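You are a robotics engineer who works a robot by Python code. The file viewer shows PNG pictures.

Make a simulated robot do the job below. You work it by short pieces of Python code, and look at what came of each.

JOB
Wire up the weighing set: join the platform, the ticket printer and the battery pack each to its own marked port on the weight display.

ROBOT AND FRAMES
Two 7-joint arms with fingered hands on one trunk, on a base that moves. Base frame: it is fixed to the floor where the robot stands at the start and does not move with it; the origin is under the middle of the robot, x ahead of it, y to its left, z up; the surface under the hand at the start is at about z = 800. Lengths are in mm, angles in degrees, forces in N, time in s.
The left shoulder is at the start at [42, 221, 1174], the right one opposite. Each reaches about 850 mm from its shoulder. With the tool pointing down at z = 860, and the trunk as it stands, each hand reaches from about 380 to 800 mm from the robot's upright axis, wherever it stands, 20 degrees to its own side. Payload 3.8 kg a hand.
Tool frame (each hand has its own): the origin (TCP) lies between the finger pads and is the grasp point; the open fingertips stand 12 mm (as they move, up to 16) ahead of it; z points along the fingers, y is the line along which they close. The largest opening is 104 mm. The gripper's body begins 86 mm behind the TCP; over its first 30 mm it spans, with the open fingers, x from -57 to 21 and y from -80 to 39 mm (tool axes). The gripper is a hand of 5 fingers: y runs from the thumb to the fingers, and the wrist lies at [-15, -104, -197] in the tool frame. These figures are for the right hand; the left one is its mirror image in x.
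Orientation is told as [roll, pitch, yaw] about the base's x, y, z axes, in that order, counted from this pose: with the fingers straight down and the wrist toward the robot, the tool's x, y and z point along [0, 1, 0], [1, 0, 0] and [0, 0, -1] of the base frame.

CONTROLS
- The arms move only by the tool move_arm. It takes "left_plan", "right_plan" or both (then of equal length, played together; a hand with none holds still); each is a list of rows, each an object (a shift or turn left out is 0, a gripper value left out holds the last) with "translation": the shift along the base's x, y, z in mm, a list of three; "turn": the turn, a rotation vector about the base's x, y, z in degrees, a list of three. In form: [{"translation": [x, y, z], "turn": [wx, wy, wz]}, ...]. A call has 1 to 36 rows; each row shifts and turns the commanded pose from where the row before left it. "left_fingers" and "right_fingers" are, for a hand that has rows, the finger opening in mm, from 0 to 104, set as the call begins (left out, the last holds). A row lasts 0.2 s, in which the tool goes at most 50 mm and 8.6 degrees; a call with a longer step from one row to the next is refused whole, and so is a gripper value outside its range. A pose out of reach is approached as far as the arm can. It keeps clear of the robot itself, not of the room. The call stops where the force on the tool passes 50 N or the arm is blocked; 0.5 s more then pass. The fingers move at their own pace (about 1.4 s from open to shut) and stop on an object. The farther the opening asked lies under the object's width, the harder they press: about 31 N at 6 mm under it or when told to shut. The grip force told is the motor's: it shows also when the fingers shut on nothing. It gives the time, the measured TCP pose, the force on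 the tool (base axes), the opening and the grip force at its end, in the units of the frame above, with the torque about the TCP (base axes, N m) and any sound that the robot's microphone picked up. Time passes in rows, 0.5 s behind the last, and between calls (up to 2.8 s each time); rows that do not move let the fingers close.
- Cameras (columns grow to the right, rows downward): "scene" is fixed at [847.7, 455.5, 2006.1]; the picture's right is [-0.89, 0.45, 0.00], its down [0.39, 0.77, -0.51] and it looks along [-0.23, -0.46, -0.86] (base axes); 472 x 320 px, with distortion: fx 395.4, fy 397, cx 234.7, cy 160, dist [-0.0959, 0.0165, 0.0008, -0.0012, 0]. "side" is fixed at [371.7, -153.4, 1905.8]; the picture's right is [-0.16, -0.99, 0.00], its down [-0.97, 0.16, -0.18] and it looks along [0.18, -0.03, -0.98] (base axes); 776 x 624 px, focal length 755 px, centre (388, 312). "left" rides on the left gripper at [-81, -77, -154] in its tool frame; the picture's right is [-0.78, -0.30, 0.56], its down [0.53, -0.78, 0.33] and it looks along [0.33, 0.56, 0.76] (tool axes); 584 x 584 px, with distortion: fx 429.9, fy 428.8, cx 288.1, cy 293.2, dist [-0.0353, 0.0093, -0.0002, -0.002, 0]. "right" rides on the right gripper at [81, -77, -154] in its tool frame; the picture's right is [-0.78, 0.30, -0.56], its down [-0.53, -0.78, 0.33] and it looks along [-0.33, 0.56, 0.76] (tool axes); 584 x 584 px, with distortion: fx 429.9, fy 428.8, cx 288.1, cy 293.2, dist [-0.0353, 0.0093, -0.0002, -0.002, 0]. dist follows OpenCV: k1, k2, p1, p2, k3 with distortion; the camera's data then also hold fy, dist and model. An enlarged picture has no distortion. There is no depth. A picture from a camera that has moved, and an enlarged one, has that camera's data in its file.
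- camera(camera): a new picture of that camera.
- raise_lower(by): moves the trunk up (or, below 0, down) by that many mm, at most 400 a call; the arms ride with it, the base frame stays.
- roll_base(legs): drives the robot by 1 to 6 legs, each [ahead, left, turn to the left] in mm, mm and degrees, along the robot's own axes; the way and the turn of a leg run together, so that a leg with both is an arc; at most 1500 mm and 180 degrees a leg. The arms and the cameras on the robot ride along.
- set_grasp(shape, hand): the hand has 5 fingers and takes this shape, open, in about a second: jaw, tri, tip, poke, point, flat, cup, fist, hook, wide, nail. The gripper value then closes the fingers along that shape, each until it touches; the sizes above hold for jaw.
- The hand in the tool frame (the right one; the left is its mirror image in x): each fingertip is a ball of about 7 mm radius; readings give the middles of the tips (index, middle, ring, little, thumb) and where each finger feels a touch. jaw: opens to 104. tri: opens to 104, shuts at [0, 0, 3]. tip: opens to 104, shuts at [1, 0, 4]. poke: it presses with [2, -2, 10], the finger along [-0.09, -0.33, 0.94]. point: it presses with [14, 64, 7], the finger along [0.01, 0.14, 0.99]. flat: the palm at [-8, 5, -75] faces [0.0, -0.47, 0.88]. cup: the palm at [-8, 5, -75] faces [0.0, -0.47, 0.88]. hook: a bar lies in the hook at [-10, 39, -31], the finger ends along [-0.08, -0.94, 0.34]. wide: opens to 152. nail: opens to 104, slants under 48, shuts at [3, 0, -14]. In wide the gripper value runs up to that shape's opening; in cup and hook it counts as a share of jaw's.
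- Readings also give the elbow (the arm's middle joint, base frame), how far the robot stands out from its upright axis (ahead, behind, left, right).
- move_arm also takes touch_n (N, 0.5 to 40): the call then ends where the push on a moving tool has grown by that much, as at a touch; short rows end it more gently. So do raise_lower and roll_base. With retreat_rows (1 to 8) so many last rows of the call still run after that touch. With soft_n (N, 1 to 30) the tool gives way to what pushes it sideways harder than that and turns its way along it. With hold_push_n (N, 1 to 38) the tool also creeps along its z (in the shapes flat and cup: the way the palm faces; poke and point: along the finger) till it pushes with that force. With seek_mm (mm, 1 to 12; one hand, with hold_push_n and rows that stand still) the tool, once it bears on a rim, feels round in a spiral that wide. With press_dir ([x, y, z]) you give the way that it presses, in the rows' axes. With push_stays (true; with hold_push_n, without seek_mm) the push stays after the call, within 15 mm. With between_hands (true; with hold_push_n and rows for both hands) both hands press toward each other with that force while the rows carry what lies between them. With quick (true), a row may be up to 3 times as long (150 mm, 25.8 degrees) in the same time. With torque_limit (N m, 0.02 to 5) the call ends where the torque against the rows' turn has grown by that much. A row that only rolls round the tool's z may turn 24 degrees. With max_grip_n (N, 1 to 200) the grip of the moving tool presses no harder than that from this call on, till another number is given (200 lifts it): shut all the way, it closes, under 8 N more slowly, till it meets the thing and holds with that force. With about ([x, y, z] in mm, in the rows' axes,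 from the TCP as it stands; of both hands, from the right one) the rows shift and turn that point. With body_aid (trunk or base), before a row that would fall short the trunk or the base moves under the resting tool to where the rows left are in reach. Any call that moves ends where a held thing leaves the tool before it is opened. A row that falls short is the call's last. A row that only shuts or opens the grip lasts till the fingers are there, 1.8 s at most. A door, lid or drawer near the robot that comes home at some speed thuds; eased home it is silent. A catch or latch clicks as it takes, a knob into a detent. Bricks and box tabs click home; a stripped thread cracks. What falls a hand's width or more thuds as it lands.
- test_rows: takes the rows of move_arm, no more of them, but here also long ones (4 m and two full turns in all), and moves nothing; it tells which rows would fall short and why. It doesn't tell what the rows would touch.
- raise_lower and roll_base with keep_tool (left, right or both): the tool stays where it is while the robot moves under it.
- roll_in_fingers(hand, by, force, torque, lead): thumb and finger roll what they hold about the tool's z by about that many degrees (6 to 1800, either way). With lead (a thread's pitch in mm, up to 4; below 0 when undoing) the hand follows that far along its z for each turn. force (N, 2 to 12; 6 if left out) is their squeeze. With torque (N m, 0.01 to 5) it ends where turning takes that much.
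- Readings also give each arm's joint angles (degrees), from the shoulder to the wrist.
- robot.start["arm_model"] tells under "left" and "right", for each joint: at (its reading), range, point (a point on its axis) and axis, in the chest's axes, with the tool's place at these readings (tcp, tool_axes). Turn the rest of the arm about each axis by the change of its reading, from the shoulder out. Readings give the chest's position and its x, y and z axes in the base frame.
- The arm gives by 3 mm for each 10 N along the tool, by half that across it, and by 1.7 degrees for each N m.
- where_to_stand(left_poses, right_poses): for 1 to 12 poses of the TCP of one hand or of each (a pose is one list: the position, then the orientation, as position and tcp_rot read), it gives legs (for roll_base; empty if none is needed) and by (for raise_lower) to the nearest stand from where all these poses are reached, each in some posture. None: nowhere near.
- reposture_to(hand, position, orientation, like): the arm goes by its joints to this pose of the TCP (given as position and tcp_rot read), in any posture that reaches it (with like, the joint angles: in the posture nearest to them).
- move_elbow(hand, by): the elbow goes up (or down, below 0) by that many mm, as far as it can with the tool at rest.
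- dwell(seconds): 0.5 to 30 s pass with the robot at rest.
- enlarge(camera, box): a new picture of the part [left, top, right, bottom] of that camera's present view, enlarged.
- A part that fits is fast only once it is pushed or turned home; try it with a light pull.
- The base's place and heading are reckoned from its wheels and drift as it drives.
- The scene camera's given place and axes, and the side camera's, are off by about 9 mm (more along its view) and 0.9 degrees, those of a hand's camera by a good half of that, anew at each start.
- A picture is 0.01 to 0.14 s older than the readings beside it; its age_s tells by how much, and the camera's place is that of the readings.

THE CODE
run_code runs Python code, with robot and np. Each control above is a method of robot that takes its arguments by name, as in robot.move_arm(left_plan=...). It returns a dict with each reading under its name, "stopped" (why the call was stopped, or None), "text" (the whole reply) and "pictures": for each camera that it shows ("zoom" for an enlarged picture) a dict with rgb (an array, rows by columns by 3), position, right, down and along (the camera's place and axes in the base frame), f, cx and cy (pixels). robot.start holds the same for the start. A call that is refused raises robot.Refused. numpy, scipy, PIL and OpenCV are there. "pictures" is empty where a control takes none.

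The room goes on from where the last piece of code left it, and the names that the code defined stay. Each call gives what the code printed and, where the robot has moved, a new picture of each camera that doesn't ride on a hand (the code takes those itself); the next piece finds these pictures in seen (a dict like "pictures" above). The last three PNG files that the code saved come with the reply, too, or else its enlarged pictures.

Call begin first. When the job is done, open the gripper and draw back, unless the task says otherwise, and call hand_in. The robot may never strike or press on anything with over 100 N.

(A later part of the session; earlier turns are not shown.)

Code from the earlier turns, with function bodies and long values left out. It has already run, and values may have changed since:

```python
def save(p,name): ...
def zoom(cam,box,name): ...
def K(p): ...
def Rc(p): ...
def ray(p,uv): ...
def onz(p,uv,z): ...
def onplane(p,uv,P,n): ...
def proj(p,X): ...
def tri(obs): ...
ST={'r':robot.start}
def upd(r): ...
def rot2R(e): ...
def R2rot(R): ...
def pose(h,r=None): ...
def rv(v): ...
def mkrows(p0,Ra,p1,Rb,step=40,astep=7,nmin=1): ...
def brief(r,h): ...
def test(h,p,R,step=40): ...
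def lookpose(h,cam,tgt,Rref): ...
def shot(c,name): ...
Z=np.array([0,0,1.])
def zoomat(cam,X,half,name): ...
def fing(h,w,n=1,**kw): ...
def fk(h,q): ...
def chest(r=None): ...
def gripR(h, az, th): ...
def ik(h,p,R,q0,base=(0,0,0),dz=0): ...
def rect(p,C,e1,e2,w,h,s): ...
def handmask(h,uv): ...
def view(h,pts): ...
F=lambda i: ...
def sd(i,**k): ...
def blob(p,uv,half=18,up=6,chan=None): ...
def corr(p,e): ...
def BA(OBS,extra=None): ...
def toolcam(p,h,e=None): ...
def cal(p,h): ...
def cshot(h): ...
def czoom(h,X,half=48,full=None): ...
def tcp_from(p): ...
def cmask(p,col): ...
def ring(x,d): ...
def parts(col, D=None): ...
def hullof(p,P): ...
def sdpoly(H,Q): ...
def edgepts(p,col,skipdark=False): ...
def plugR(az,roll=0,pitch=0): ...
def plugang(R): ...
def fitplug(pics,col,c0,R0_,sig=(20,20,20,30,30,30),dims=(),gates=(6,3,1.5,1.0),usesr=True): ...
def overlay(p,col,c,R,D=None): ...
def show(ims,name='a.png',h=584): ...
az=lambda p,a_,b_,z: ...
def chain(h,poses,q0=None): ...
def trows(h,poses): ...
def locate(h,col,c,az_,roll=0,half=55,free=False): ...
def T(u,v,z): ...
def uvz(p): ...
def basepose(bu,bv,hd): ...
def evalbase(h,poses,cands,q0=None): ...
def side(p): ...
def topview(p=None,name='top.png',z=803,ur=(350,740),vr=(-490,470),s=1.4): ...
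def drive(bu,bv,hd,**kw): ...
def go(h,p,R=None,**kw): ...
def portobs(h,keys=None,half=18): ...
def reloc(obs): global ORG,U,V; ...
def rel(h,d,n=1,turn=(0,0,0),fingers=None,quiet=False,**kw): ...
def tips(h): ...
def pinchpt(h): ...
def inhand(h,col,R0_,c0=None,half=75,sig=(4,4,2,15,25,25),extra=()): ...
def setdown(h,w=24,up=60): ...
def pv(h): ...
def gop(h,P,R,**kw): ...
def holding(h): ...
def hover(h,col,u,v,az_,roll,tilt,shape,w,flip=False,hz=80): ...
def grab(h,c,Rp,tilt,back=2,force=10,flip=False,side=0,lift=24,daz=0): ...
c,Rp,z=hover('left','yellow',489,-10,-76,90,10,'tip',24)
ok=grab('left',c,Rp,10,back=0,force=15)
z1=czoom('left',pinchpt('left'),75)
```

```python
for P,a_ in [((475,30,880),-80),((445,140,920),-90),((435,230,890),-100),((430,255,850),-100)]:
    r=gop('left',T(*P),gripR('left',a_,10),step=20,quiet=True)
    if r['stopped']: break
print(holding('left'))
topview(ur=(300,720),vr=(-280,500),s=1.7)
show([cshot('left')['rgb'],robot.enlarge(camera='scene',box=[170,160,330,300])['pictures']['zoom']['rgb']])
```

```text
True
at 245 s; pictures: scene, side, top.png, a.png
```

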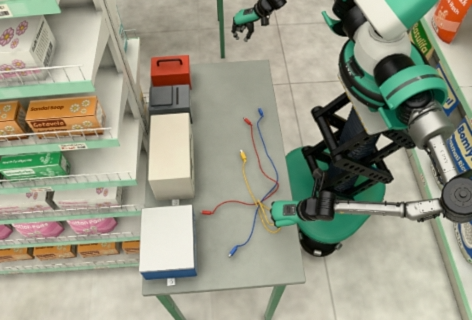

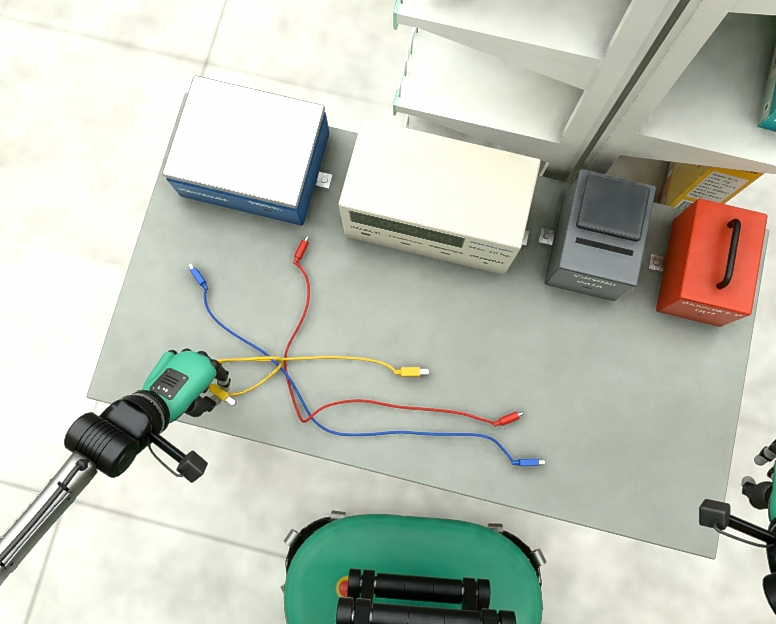

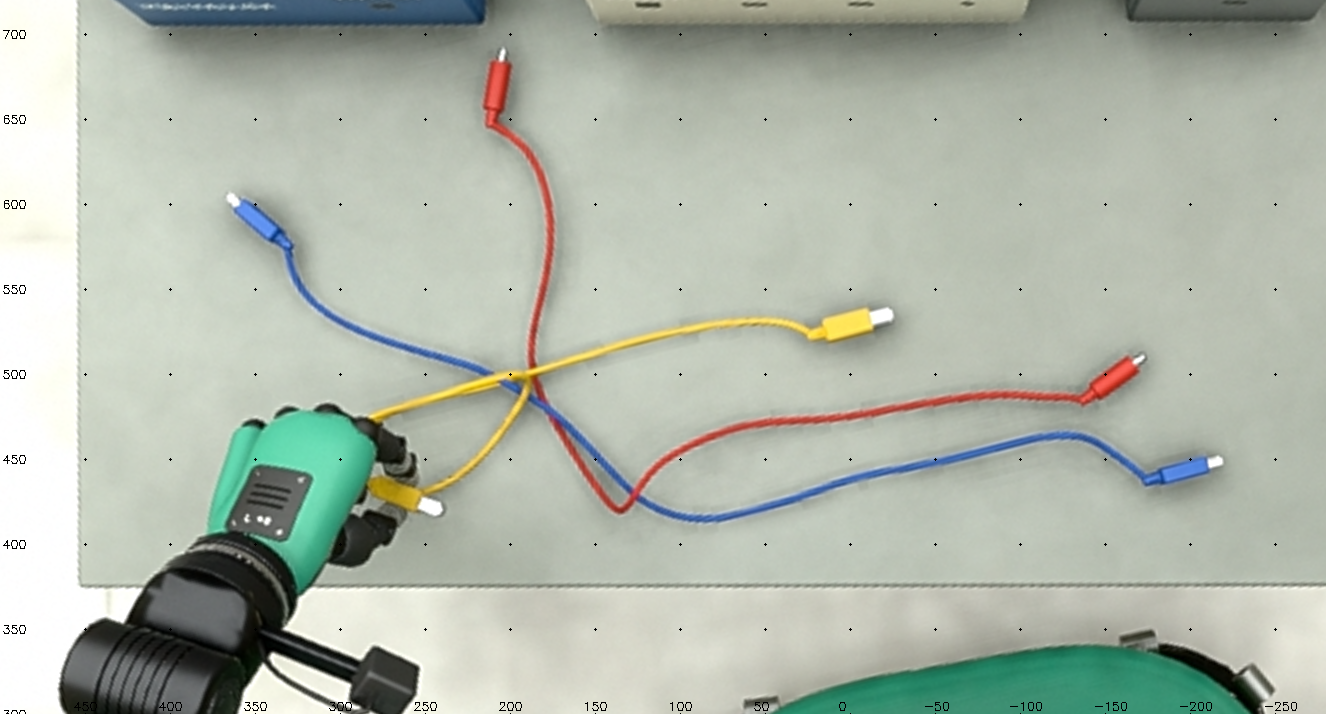

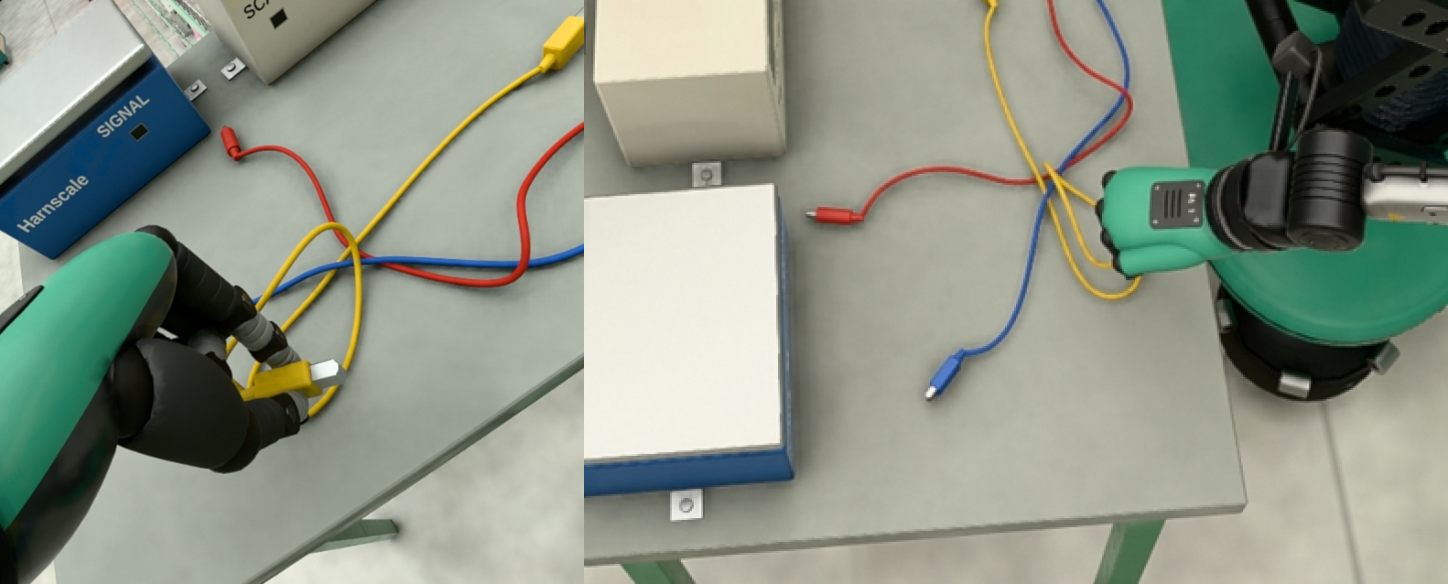

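```python
for uv in [(410,165),(440,235),(468,290)]: print(uvz(onz(seen['scene'],uv,100)))
print('elbows',uvz(ST['r']['left_elbow']),uvz(ST['r']['right_elbow']))
for P,a_ in [((440,320,880),-90),((450,385,860),-75),((450,385,830),-75)]:
    r=gop('left',T(*P),gripR('left',a_,10),step=20,quiet=True)
    if r['stopped']: break
print(holding('left'),'elbow',uvz(ST['r']['left_elbow']))
topview(ur=(300,720),vr=(-280,500),s=1.7)
show([cshot('left')['rgb'],robot.enlarge(camera='scene',box=[170,160,330,300])['pictures']['zoom']['rgb']])
```

```text
[-470.2 -287.4  100. ]
[-507.3  135.4  100. ]
[-559.7  424.6  100. ]
elbows [  38.8  392.2 1167.4] [ 120.1 -628.4 1151.5]
True elbow [  37.5  391.  1160.9]
at 249 s; pictures: scene, side, top.png, a.png
```

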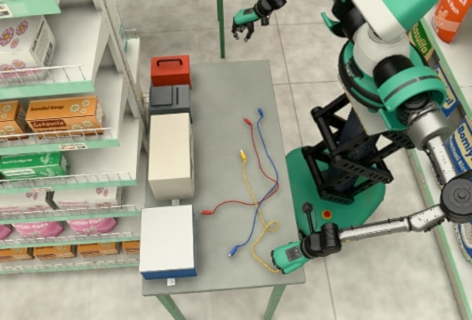

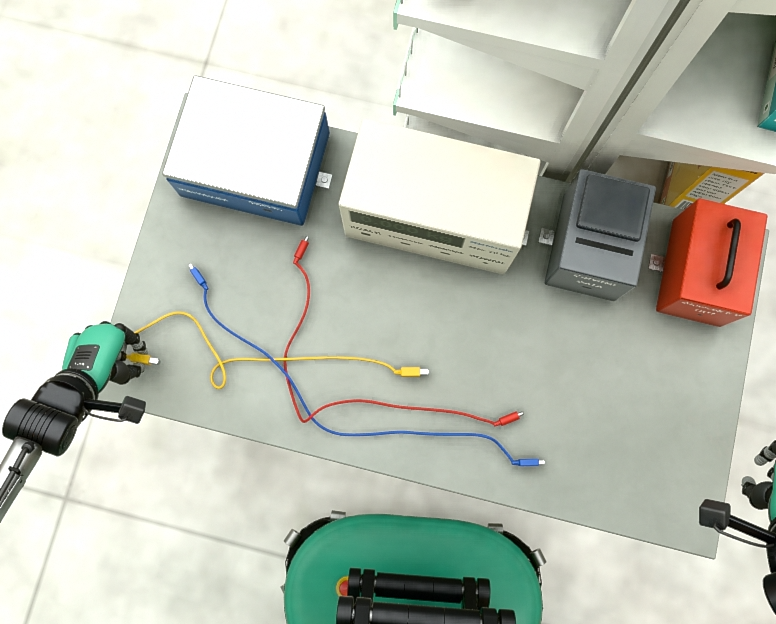

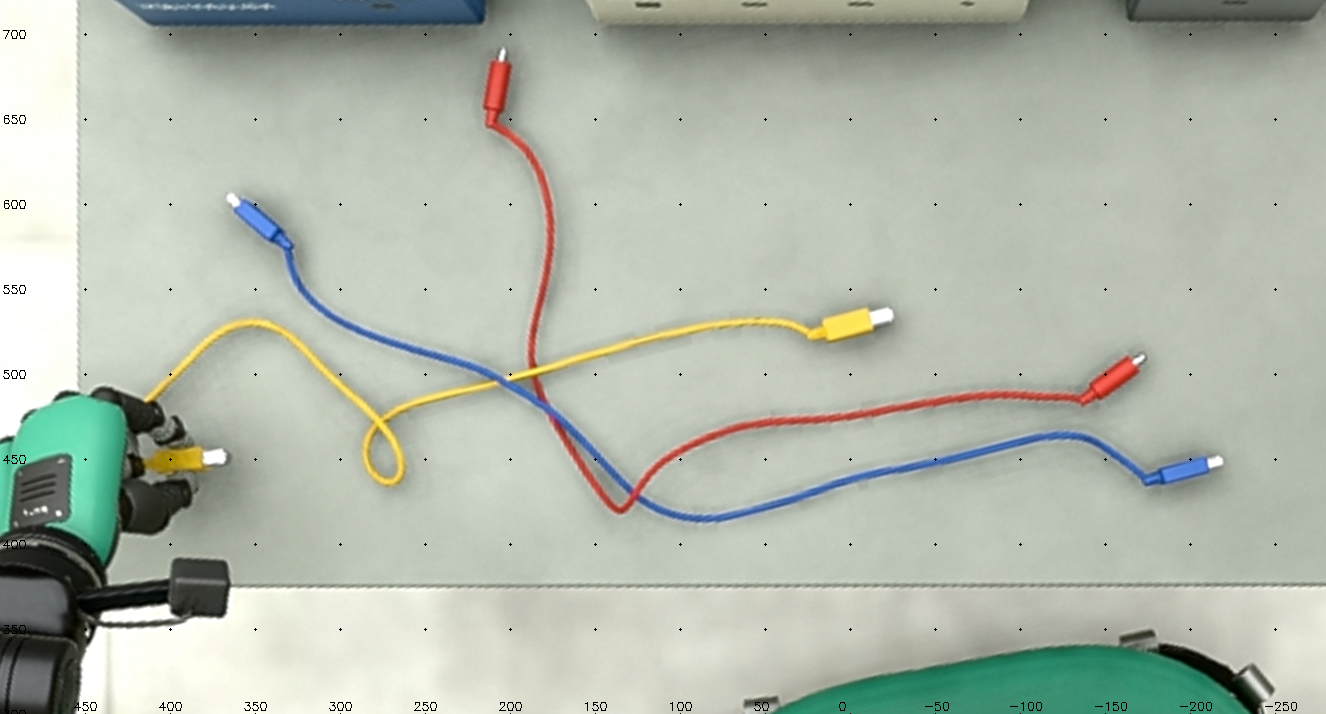

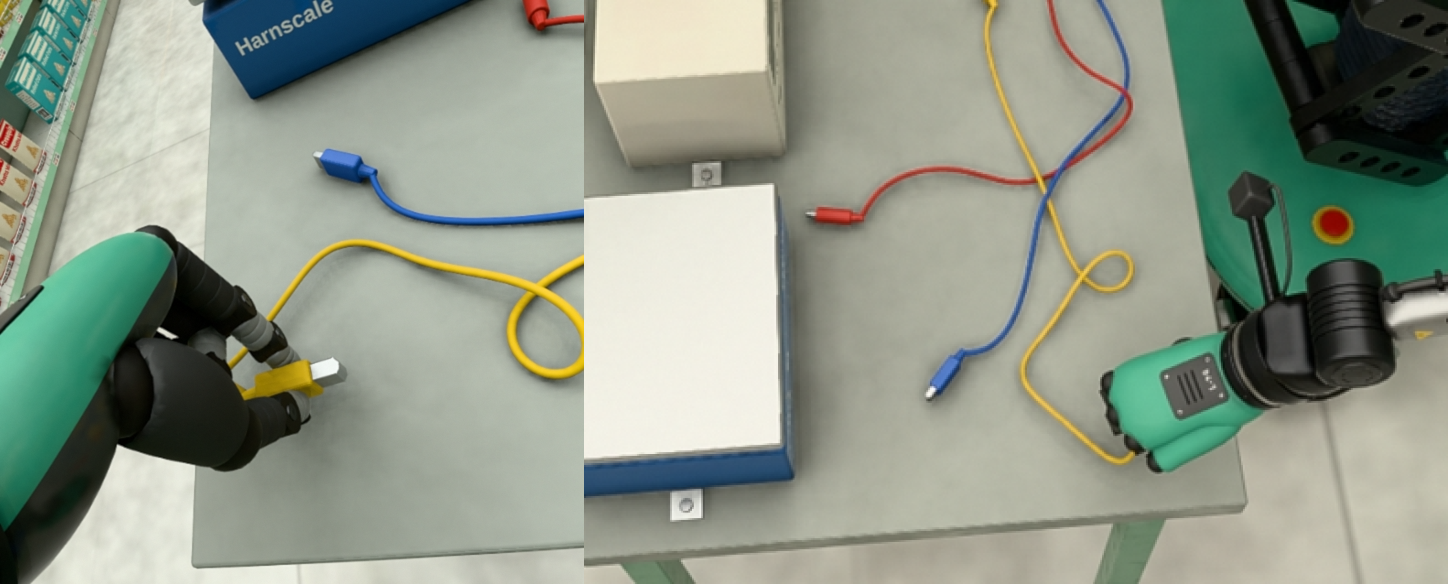

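```python
trows('left',[(T(440,375,830),gripR('left',-130,10)),(T(440,375,812),gripR('left',-130,10))])
r=gop('left',T(440,372,828),gripR('left',-128,10),step=20)
setdown('left',w=26,up=20)
im1=cshot('left')['rgb']; rel('left',[0,0,80],n=3,quiet=True)
show([im1,cshot('left')['rgb'],robot.enlarge(camera='scene',box=[170,160,330,300])['pictures']['zoom']['rgb']])
```

```text
every row is in reach
left fingertips at the last pose, as now bent (base frame): [[553.0, 169.0, 808.0], [567.0, 188.0, 869.0], [581.0, 198.0, 873.0], [592.0, 206.0, 876.0], [545.0, 190.0, 810.0]]
left t 251.0 pos [550.4, 173.2, 832.4] rot [-10.2, -0.1, -60.6] F [0.4, 0.9, -0.1] T [0.01, 0.0, -0.01] w 2.3 g 15.2 J [74.3, 80.2, -88.8, 79.3, 131.1, -56.2, -64.8] stop: None
   left_touch [[-0.9, 5.5, 4.6], None, None, None, [-0.5, -7.3, 2.9]]
down at [439.6 372.4 810.3] True
at 258 s; pictures: scene, side
```

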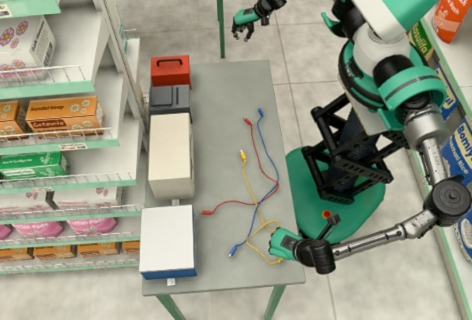

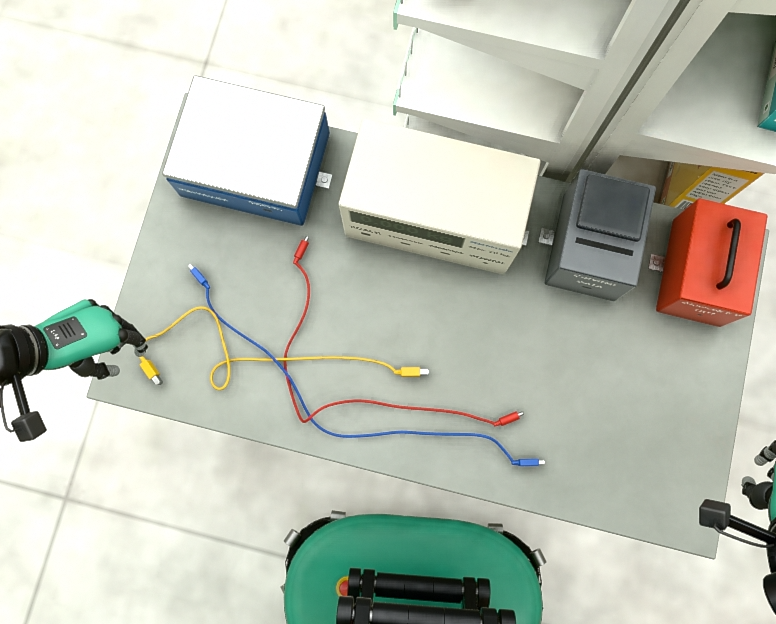

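```python
z=czoom('left',T(550,310,804),90)
z2=robot.enlarge(camera='side',box=[160,250,290,355])['pictures']['zoom']
show([z['rgb'],z2['rgb']])
```

```text
at 258 s; pictures: a.png
```

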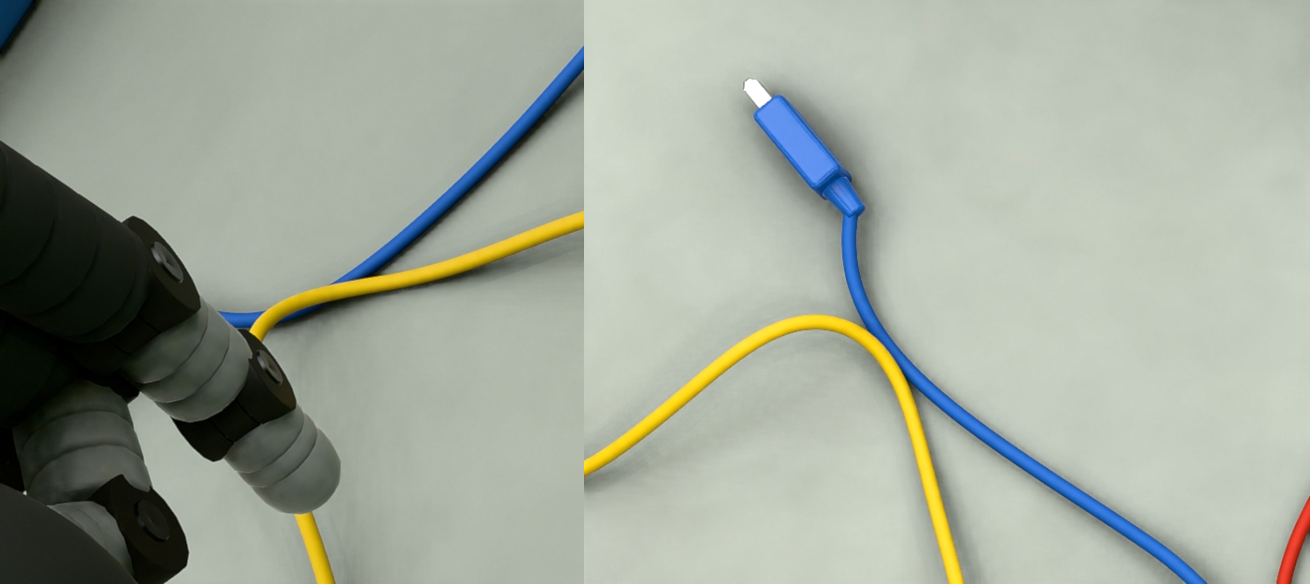

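```python
gop('left',T(520,330,930),gripR('left',-40,10),quiet=True)
trows('left',[(T(585,342,880),gripR('left',50,10)),(T(591,349,812),gripR('left',50,10))])
c,Rp,z=hover('left','blue',591,349,50,90,10,'tip',22)
ok=grab('left',c,Rp,10,back=0,force=15,lift=8)
z1=czoom('left',pinchpt('left'),75)
if ok:
    for P,a_ in [((625,300,830),35),((610,220,890),10),((560,60,920),-40),((520,-90,880),-70),((520,-125,850),-70)]:
        r=gop('left',T(*P),gripR('left',a_,10),step=22,quiet=True)
        if r['stopped']: break
print(holding('left'))
topview(ur=(300,720),vr=(-280,500),s=1.7)
```

```text
every row is in reach
left fingertips at the last pose, as now bent (base frame): [[673.0, 113.0, 809.0], [667.0, 84.0, 859.0], [654.0, 73.0, 863.0], [643.0, 66.0, 868.0], [691.0, 75.0, 811.0]]
plug [590.2 342.9 808.5] [54.5 90.   0. ] rms 0.09
touch True None
tips tool [[0.0, 17.5, 4.2], [-0.3, -17.9, 1.5]] world [577.7 350.8 808.2] [606.6 330.3 810.8]
tips tool [[-0.9, 10.2, 3.9], [-0.5, -9.3, 2.5]] world [582.4 348.9 809.8] [598.  337.2 811.1]
left t 274.2 pos [676.3, 88.7, 820.8] rot [-9.9, -0.1, 122.4] F [0.8, 0.4, -0.3] T [0.03, 0.02, -0.01] w 3.9 g 14.5 J [78.5, 16.7, -76.9, 24.7, 46.7, -102.7, 146.1] stop: None
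   left_touch [[0.0, 6.5, 4.7], None, None, None, [0.1, -3.4, 3.4]]
tips tool [[-0.9, 10.2, 3.9], [-0.5, -9.3, 2.5]] world [582.6 348.8 817.1] [598.2 337.1 818.4]
holding True
True
at 283 s; pictures: scene, side, top.png
```

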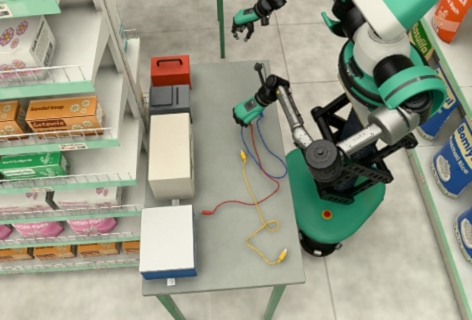

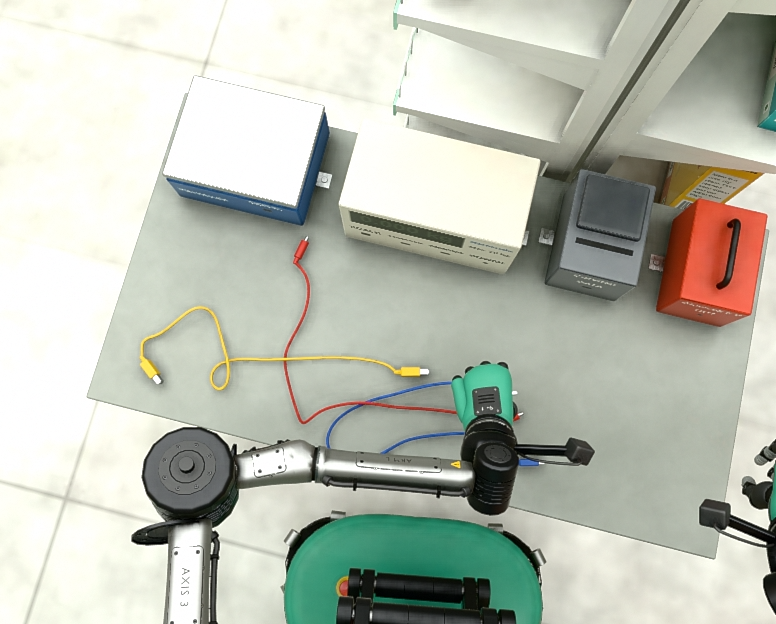

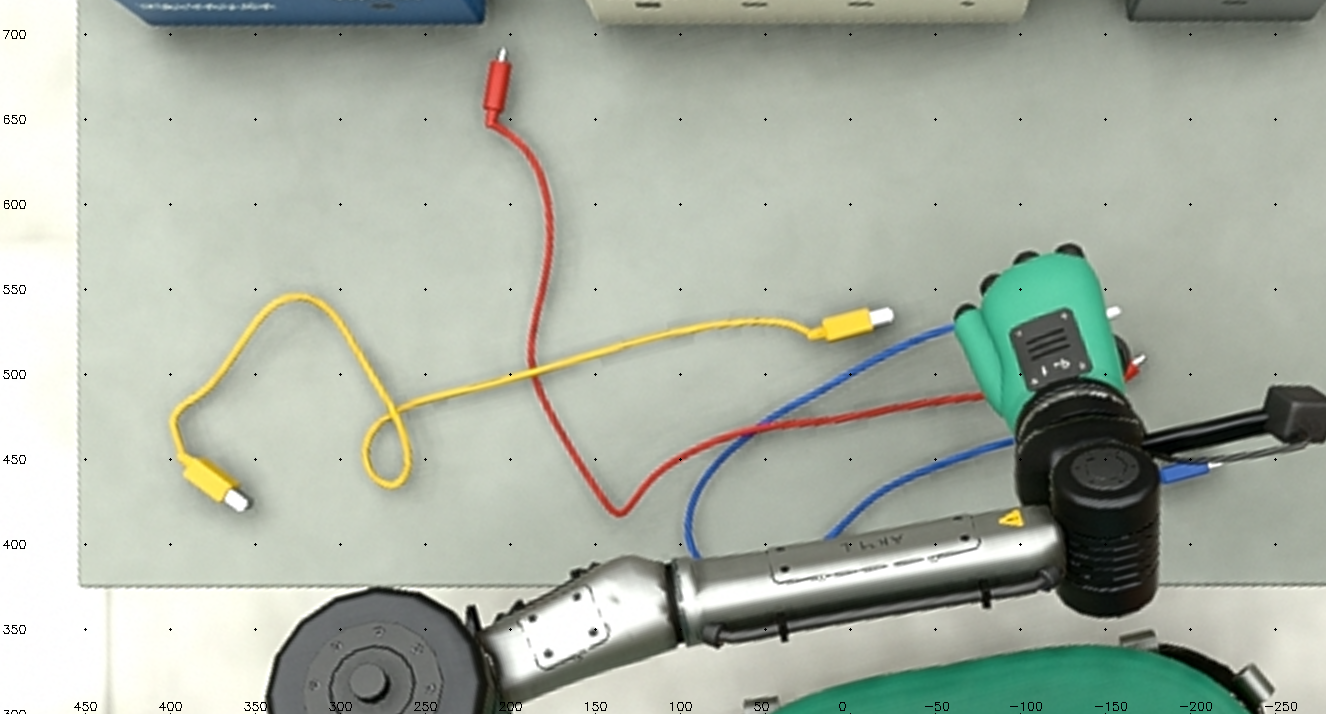

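```python
for P,a_ in [((570,-170,850),-55),((600,-190,828),-45)]:
    r=gop('left',T(*P),gripR('left',a_,10),step=22,quiet=True)
setdown('left',w=40,up=22); upd(robot.dwell(seconds=0.5))
c,Rp,z=locate('left','blue',T(600,-190,808),-45,90,half=70)
show([overlay(z,'blue',c,Rp)]); topview(ur=(300,720),vr=(-280,500),s=1.7)
```

```text
down at [ 600.3 -189.9  808.9] True
plug [ 600.5 -193.6  808.4] [-50.8  90.    0. ] rms 0.11
at 291 s; pictures: scene, side, a.png, top.png
```

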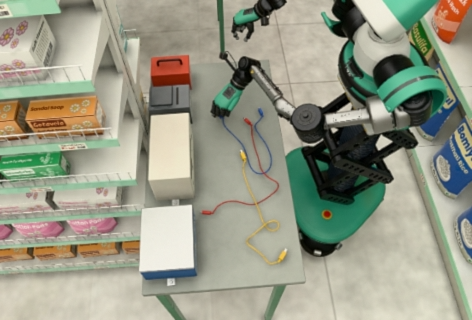

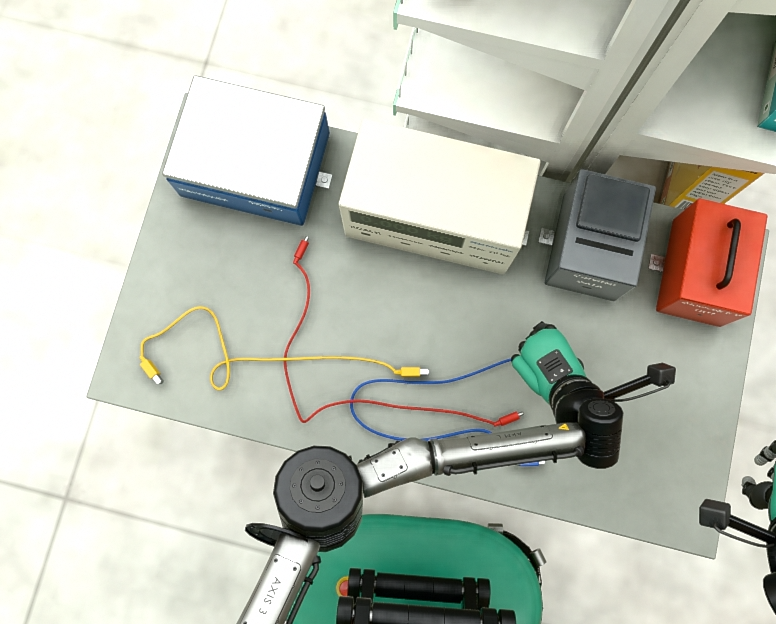

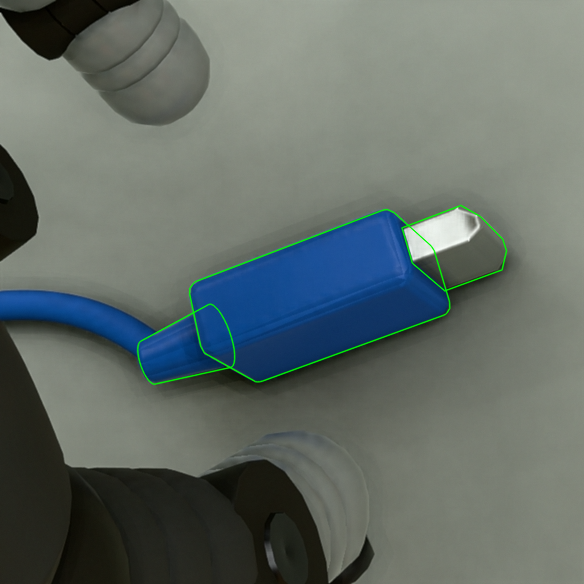

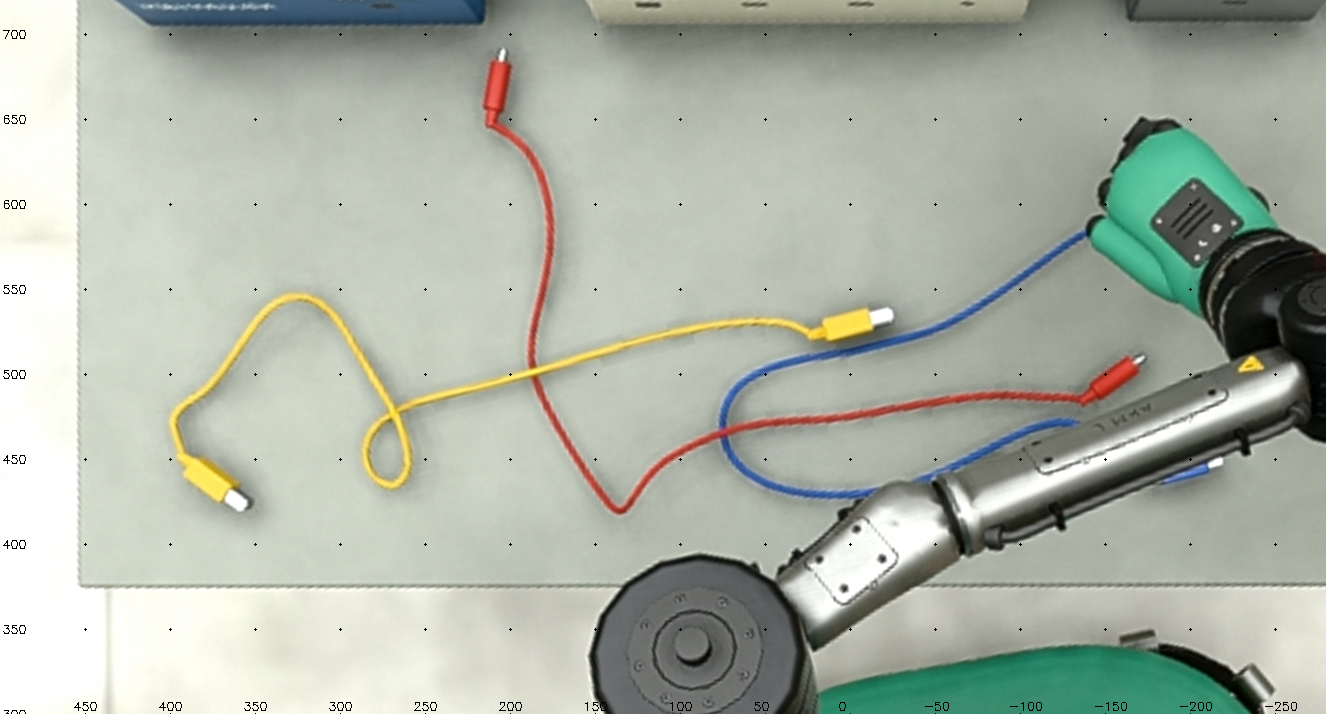

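```python
def tipw(h,i):
    p,R=pose(h); return p+R@np.array(ST['r'][h+'_fingertips'][i])
lft=np.cross(Z,Rp[:,0])
tgt=np.r_[(c+15*lft)[:2],817.3]; rel('left',tgt-tipw('left',0),n=3,quiet=True); tips('left')
ims=[]
for k in range(3):
    r=rel('left',-9*lft,n=4,touch_n=6); ims.append(czoom('left',c-10*lft,80)['rgb'])
rel('left',[0,0,20],n=3,quiet=True); upd(robot.dwell(seconds=1)); ims.append(czoom('left',c-10*lft,80)['rgb'])
show(ims,h=440)
```

```text
tips tool [[-0.3, 26.7, 3.9], [0.4, -28.6, 3.1]] world [ 612.8 -183.4  819. ] [ 572.9 -221.8  819.3]
left t 293.6 pos [460.8, -416.0, 821.7] rot [-10.6, -0.3, 22.1] F [0.3, -0.3, 0.7] T [-0.01, 0.01, 0.0] w 39.4 g 0.0 J [72.5, -12.8, -91.2, 64.7, 29.1, -91.7, 119.1] stop: None
left t 294.8 pos [451.4, -417.8, 821.7] rot [-10.6, -0.3, 22.1] F [0.7, 0.0, 0.0] T [-0.01, 0.01, -0.01] w 39.4 g 0.0 J [72.0, -13.3, -91.4, 65.4, 28.8, -92.6, 119.9] stop: None
left t 296.1 pos [442.6, -420.6, 821.9] rot [-10.6, -0.3, 22.1] F [-1.0, -0.3, 0.1] T [0.01, 0.02, 0.01] w 39.4 g 0.0 J [71.7, -13.9, -91.5, 66.0, 28.5, -93.5, 120.6] stop: None
at 298 s; pictures: scene, side, a.png
```

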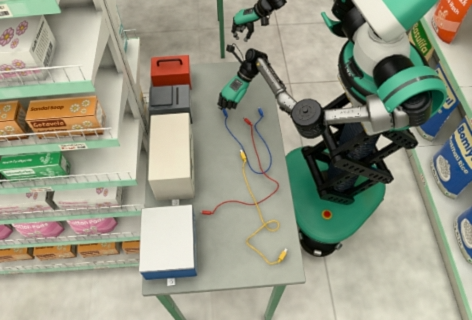

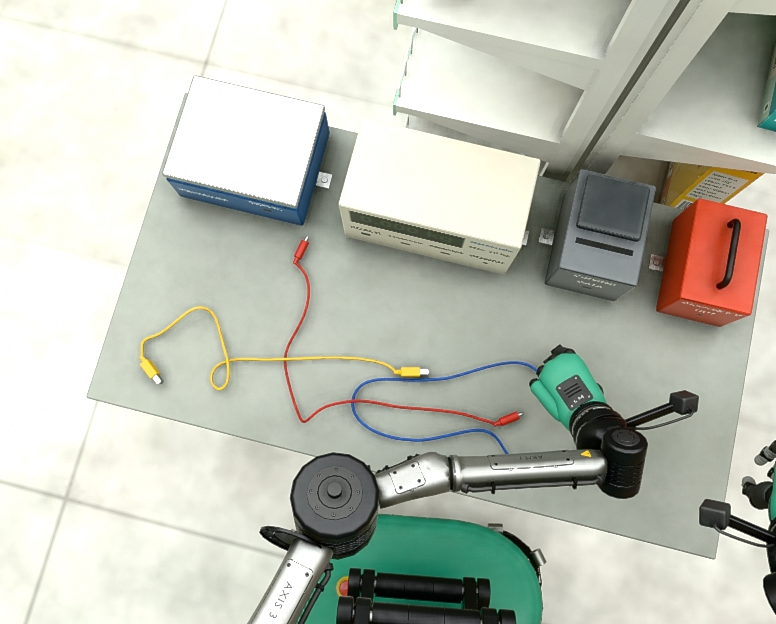

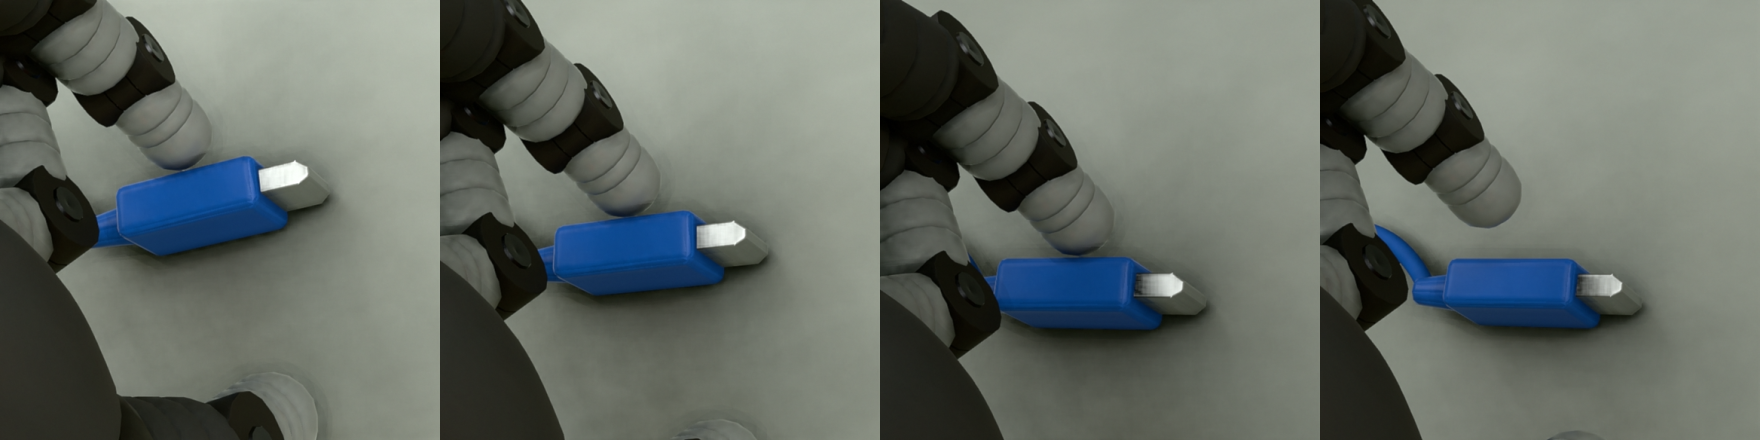

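```python
c,Rp,z=locate('left','blue',c-20*lft,-72,90,half=70); lft=np.cross(Z,Rp[:,0])
Rn=gripR('left',plugang(Rp)[0],10); go('left',pose('left')[0],Rn,fing=50,quiet=True)
tgt=np.r_[(c-2*lft-2*Rp[:,0])[:2],830]; rel('left',tgt-tipw('left',0),n=3,quiet=True); tips('left')
r=rel('left',[0,0,-10],n=10,touch_n=2.5); tips('left')
ims=[czoom('left',c-8*lft,80)['rgb']]
for k in range(2):
    r=rel('left',-8*lft-Z*(0.5+2*k),n=8,hold_push_n=2,press_dir=[0,0,-1]); tips('left'); ims.append(czoom('left',c-8*lft,80)['rgb'])
rel('left',[0,0,20],n=4,quiet=True); upd(robot.dwell(seconds=1)); ims.append(czoom('left',c-8*lft,80)['rgb'])
show(ims,h=440)
```

```text
plug [ 577.9 -202.8  808.4] [-72.7  90.    0. ] rms 0.11
tips tool [[-0.5, 32.3, 4.0], [-0.2, -33.3, 3.2]] world [ 574.8 -203.   830.2] [ 512.1 -222.2  831. ]
left t 302.3 pos [420.6, -402.5, 828.5] rot [-9.9, 0.1, -5.2] F [0.3, -1.5, 1.5] T [-0.02, -0.04, 0.02] w 48.5 g 0.1 J [74.5, 0.8, -94.1, 87.4, 29.9, -81.8, 104.0] stop: stopped in row 8 (left hand): the force on the tool changed by as much as was asked; the commanded pose now lies on the row's line, as far along as the tool got
   left_touch [[5.2, 33.6, 11.4], None, None, None, None]
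tips tool [[-0.5, 32.3, 4.0], [-0.2, -33.3, 3.2]] world [ 574.  -201.6  824.6] [ 511.3 -220.8  825.4]
left t 304.3 pos [414.4, -400.5, 827.4] rot [-9.9, 0.1, -5.1] F [0.4, -0.2, 0.6] T [0.04, -0.02, 0.04] w 50.2 g 0.1 J [74.2, 0.9, -94.3, 88.6, 29.5, -82.7, 104.8] stop: None
   left_touch [[5.3, 34.4, 11.4], None, None, None, None]
tips tool [[-0.9, 31.7, 3.9], [-0.2, -33.3, 3.2]] world [ 567.  -202.6  823.7] [ 504.8 -221.4  824.3]
left t 306.2 pos [405.9, -401.1, 821.9] rot [-9.9, 0.2, -5.2] F [0.0, 0.0, 0.3] T [-0.02, -0.02, 0.05] w 50.4 g 0.0 J [73.3, 0.6, -94.9, 89.2, 28.6, -83.2, 105.7] stop: None
tips tool [[-0.2, 32.1, 4.2], [-0.2, -33.3, 3.2]] world [ 559.6 -205.7  817.7] [ 497.2 -225.1  818.9]
at 308 s; pictures: scene, side, a.png
```

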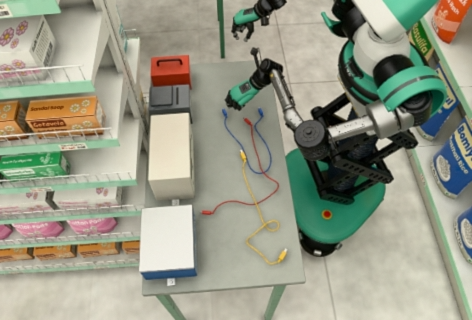

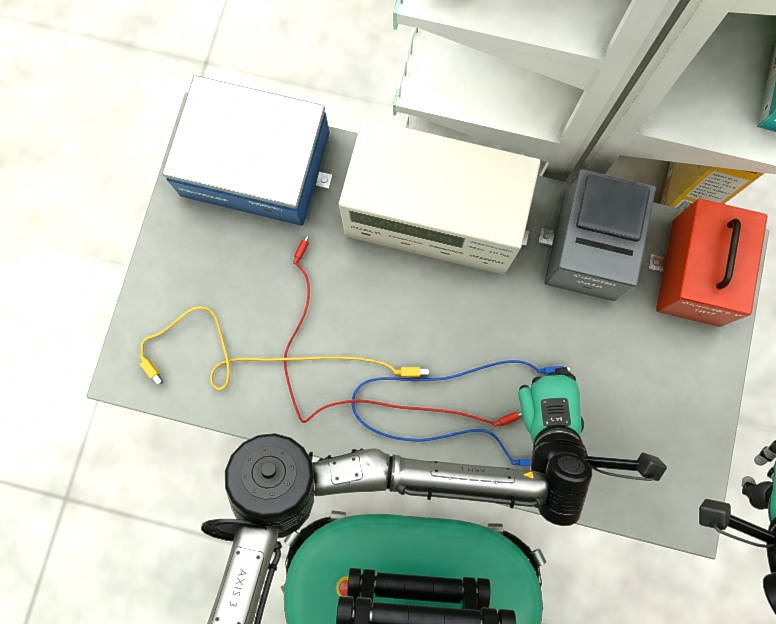

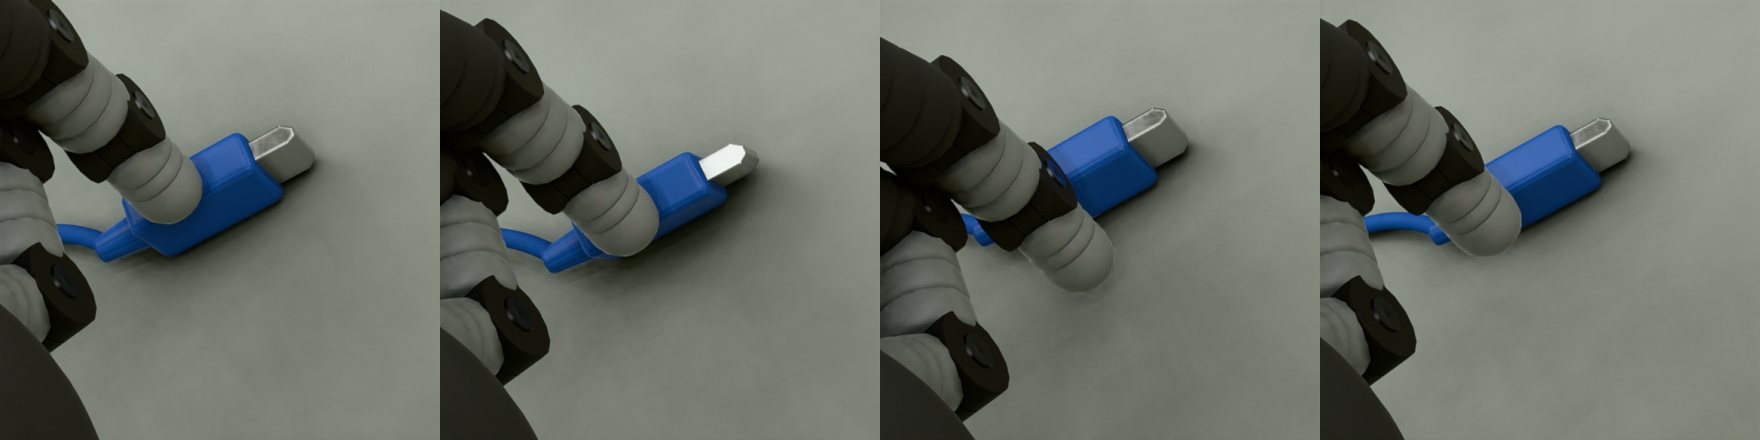

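```python
gop('left',T(540,60,950),gripR('left',-80,10),quiet=True)
gop('left',T(500,230,960),gripR('left',-85,20),quiet=True)
def hoR(phi,tg=25,tr=28,az_=-90):
    ax=-plugR(az_)[:,0]
    return rv(ax*phi)@gripR('right',az_+180,tg), rv(ax*(phi-90))@gripR('left',az_,tr)
for H in [(520,60,920),(540,-60,920),(560,-150,920)]:
  for phi in (30,45):
    Rg,Rr=hoR(phi); print(H,phi)
    for h,R_,dv in(('right',Rg,-7),('left',Rr,7)):
        q,e,m,el=ik(h,T(H[0],H[1]+dv,H[2]),R_,np.array(ST['r'][h+'_joint angles']),ST['r']['robot x, y, heading']); print('   ',h,q,round(e,1),round(m),uvz(el))
Rg,Rr=hoR(40)
trows('right',[(T(530,-200,950),gripR('right',104,25)),(T(530,-7,900),gripR('right',104,25)),(T(530,-7,812),gripR('right',104,25)),(T(530,0,920),Rg)])
```

```text
(520, 60, 920) 30
    right [  92.3   20.2  -93.3   91.6 -100.9   64.4  -83. ] 0.0 43 [ 437.1 -362.4 1150.3]
    left [ 18.6  64.5 -52.9 118.5  82.1  33.  -19.7] 0.0 25 [  77.   356.2 1032.8]
(520, 60, 920) 45
    right [ 89.7  16.8 -90.2  78.6 -84.4  69.6 -94.3] 0.0 40 [ 436.9 -345.1 1138.6]
    left [ 35.1  71.7 -65.  125.3 118.4  26.  -39.4] 0.0 19 [  93.   374.6 1076.2]
(540, -60, 920) 30
    right [ 88.5  41.4 -88.9 103.8 -99.8  65.6 -93.2] 0.0 40 [ 407.2 -466.5 1140.2]
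    left [ 20.2  42.  -55.5 116.4  99.   28.4 -52.6] 0.0 28 [112.7 285.3 950.4]
(540, -60, 920) 45
    right [  88.    36.6  -88.1   90.6  -83.    71.7 -102.4] 0.0 43 [ 416.6 -444.2 1136.9]
    left [ 44.7  50.5 -75.8 123.  138.8  38.5 -67.2] 0.0 21 [ 169.5  325.1 1014.2]
(560, -150, 920) 30
    right [  84.3   54.8  -83.8  105.9  -96.    66.4 -106. ] 0.0 38 [ 368.6 -524.5 1135.4]
    left [ 23.8  25.1 -60.  108.  105.5  29.9 -68. ] 0.0 36 [149.7 213.7 914.5]
(560, -150, 920) 45
    right [  86.3   48.5  -85.7   92.1  -80.5   74.4 -112.9] 0.0 41 [ 388.4 -498.3 1137. ]
    left [ 42.8  31.5 -74.1 114.4 143.3  43.6 -80.2] 0.0 21 [210.8 252.2 965.3]
every row is in reach
right fingertips at the last pose, as now bent (base frame): [[499.0, -206.0, 909.0], [499.0, -238.0, 952.0], [490.0, -253.0, 955.0], [485.0, -266.0, 957.0], [477.0, -197.0, 929.0]]
at 312 s; pictures: scene, side
```

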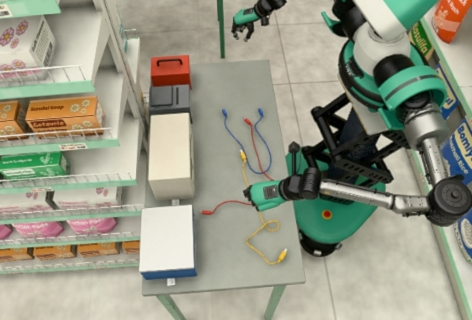

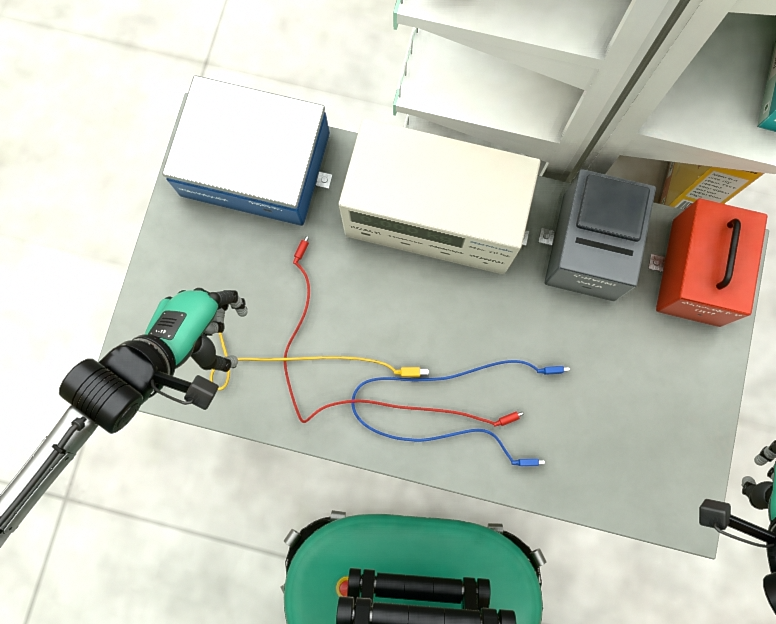

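```python
gop('right',T(530,-200,950),gripR('right',104,25),quiet=True)
c,Rp,z=hover('right','yellow',530,0,-76,90,25,'tip',28,flip=True)
show([overlay(z,'yellow',c,Rp),cshot('right')['rgb']])
```

```text
plug [528.4   1.7 808.9] [-75.9  90.   -0. ] rms 0.2
at 318 s; pictures: scene, side, a.png
```

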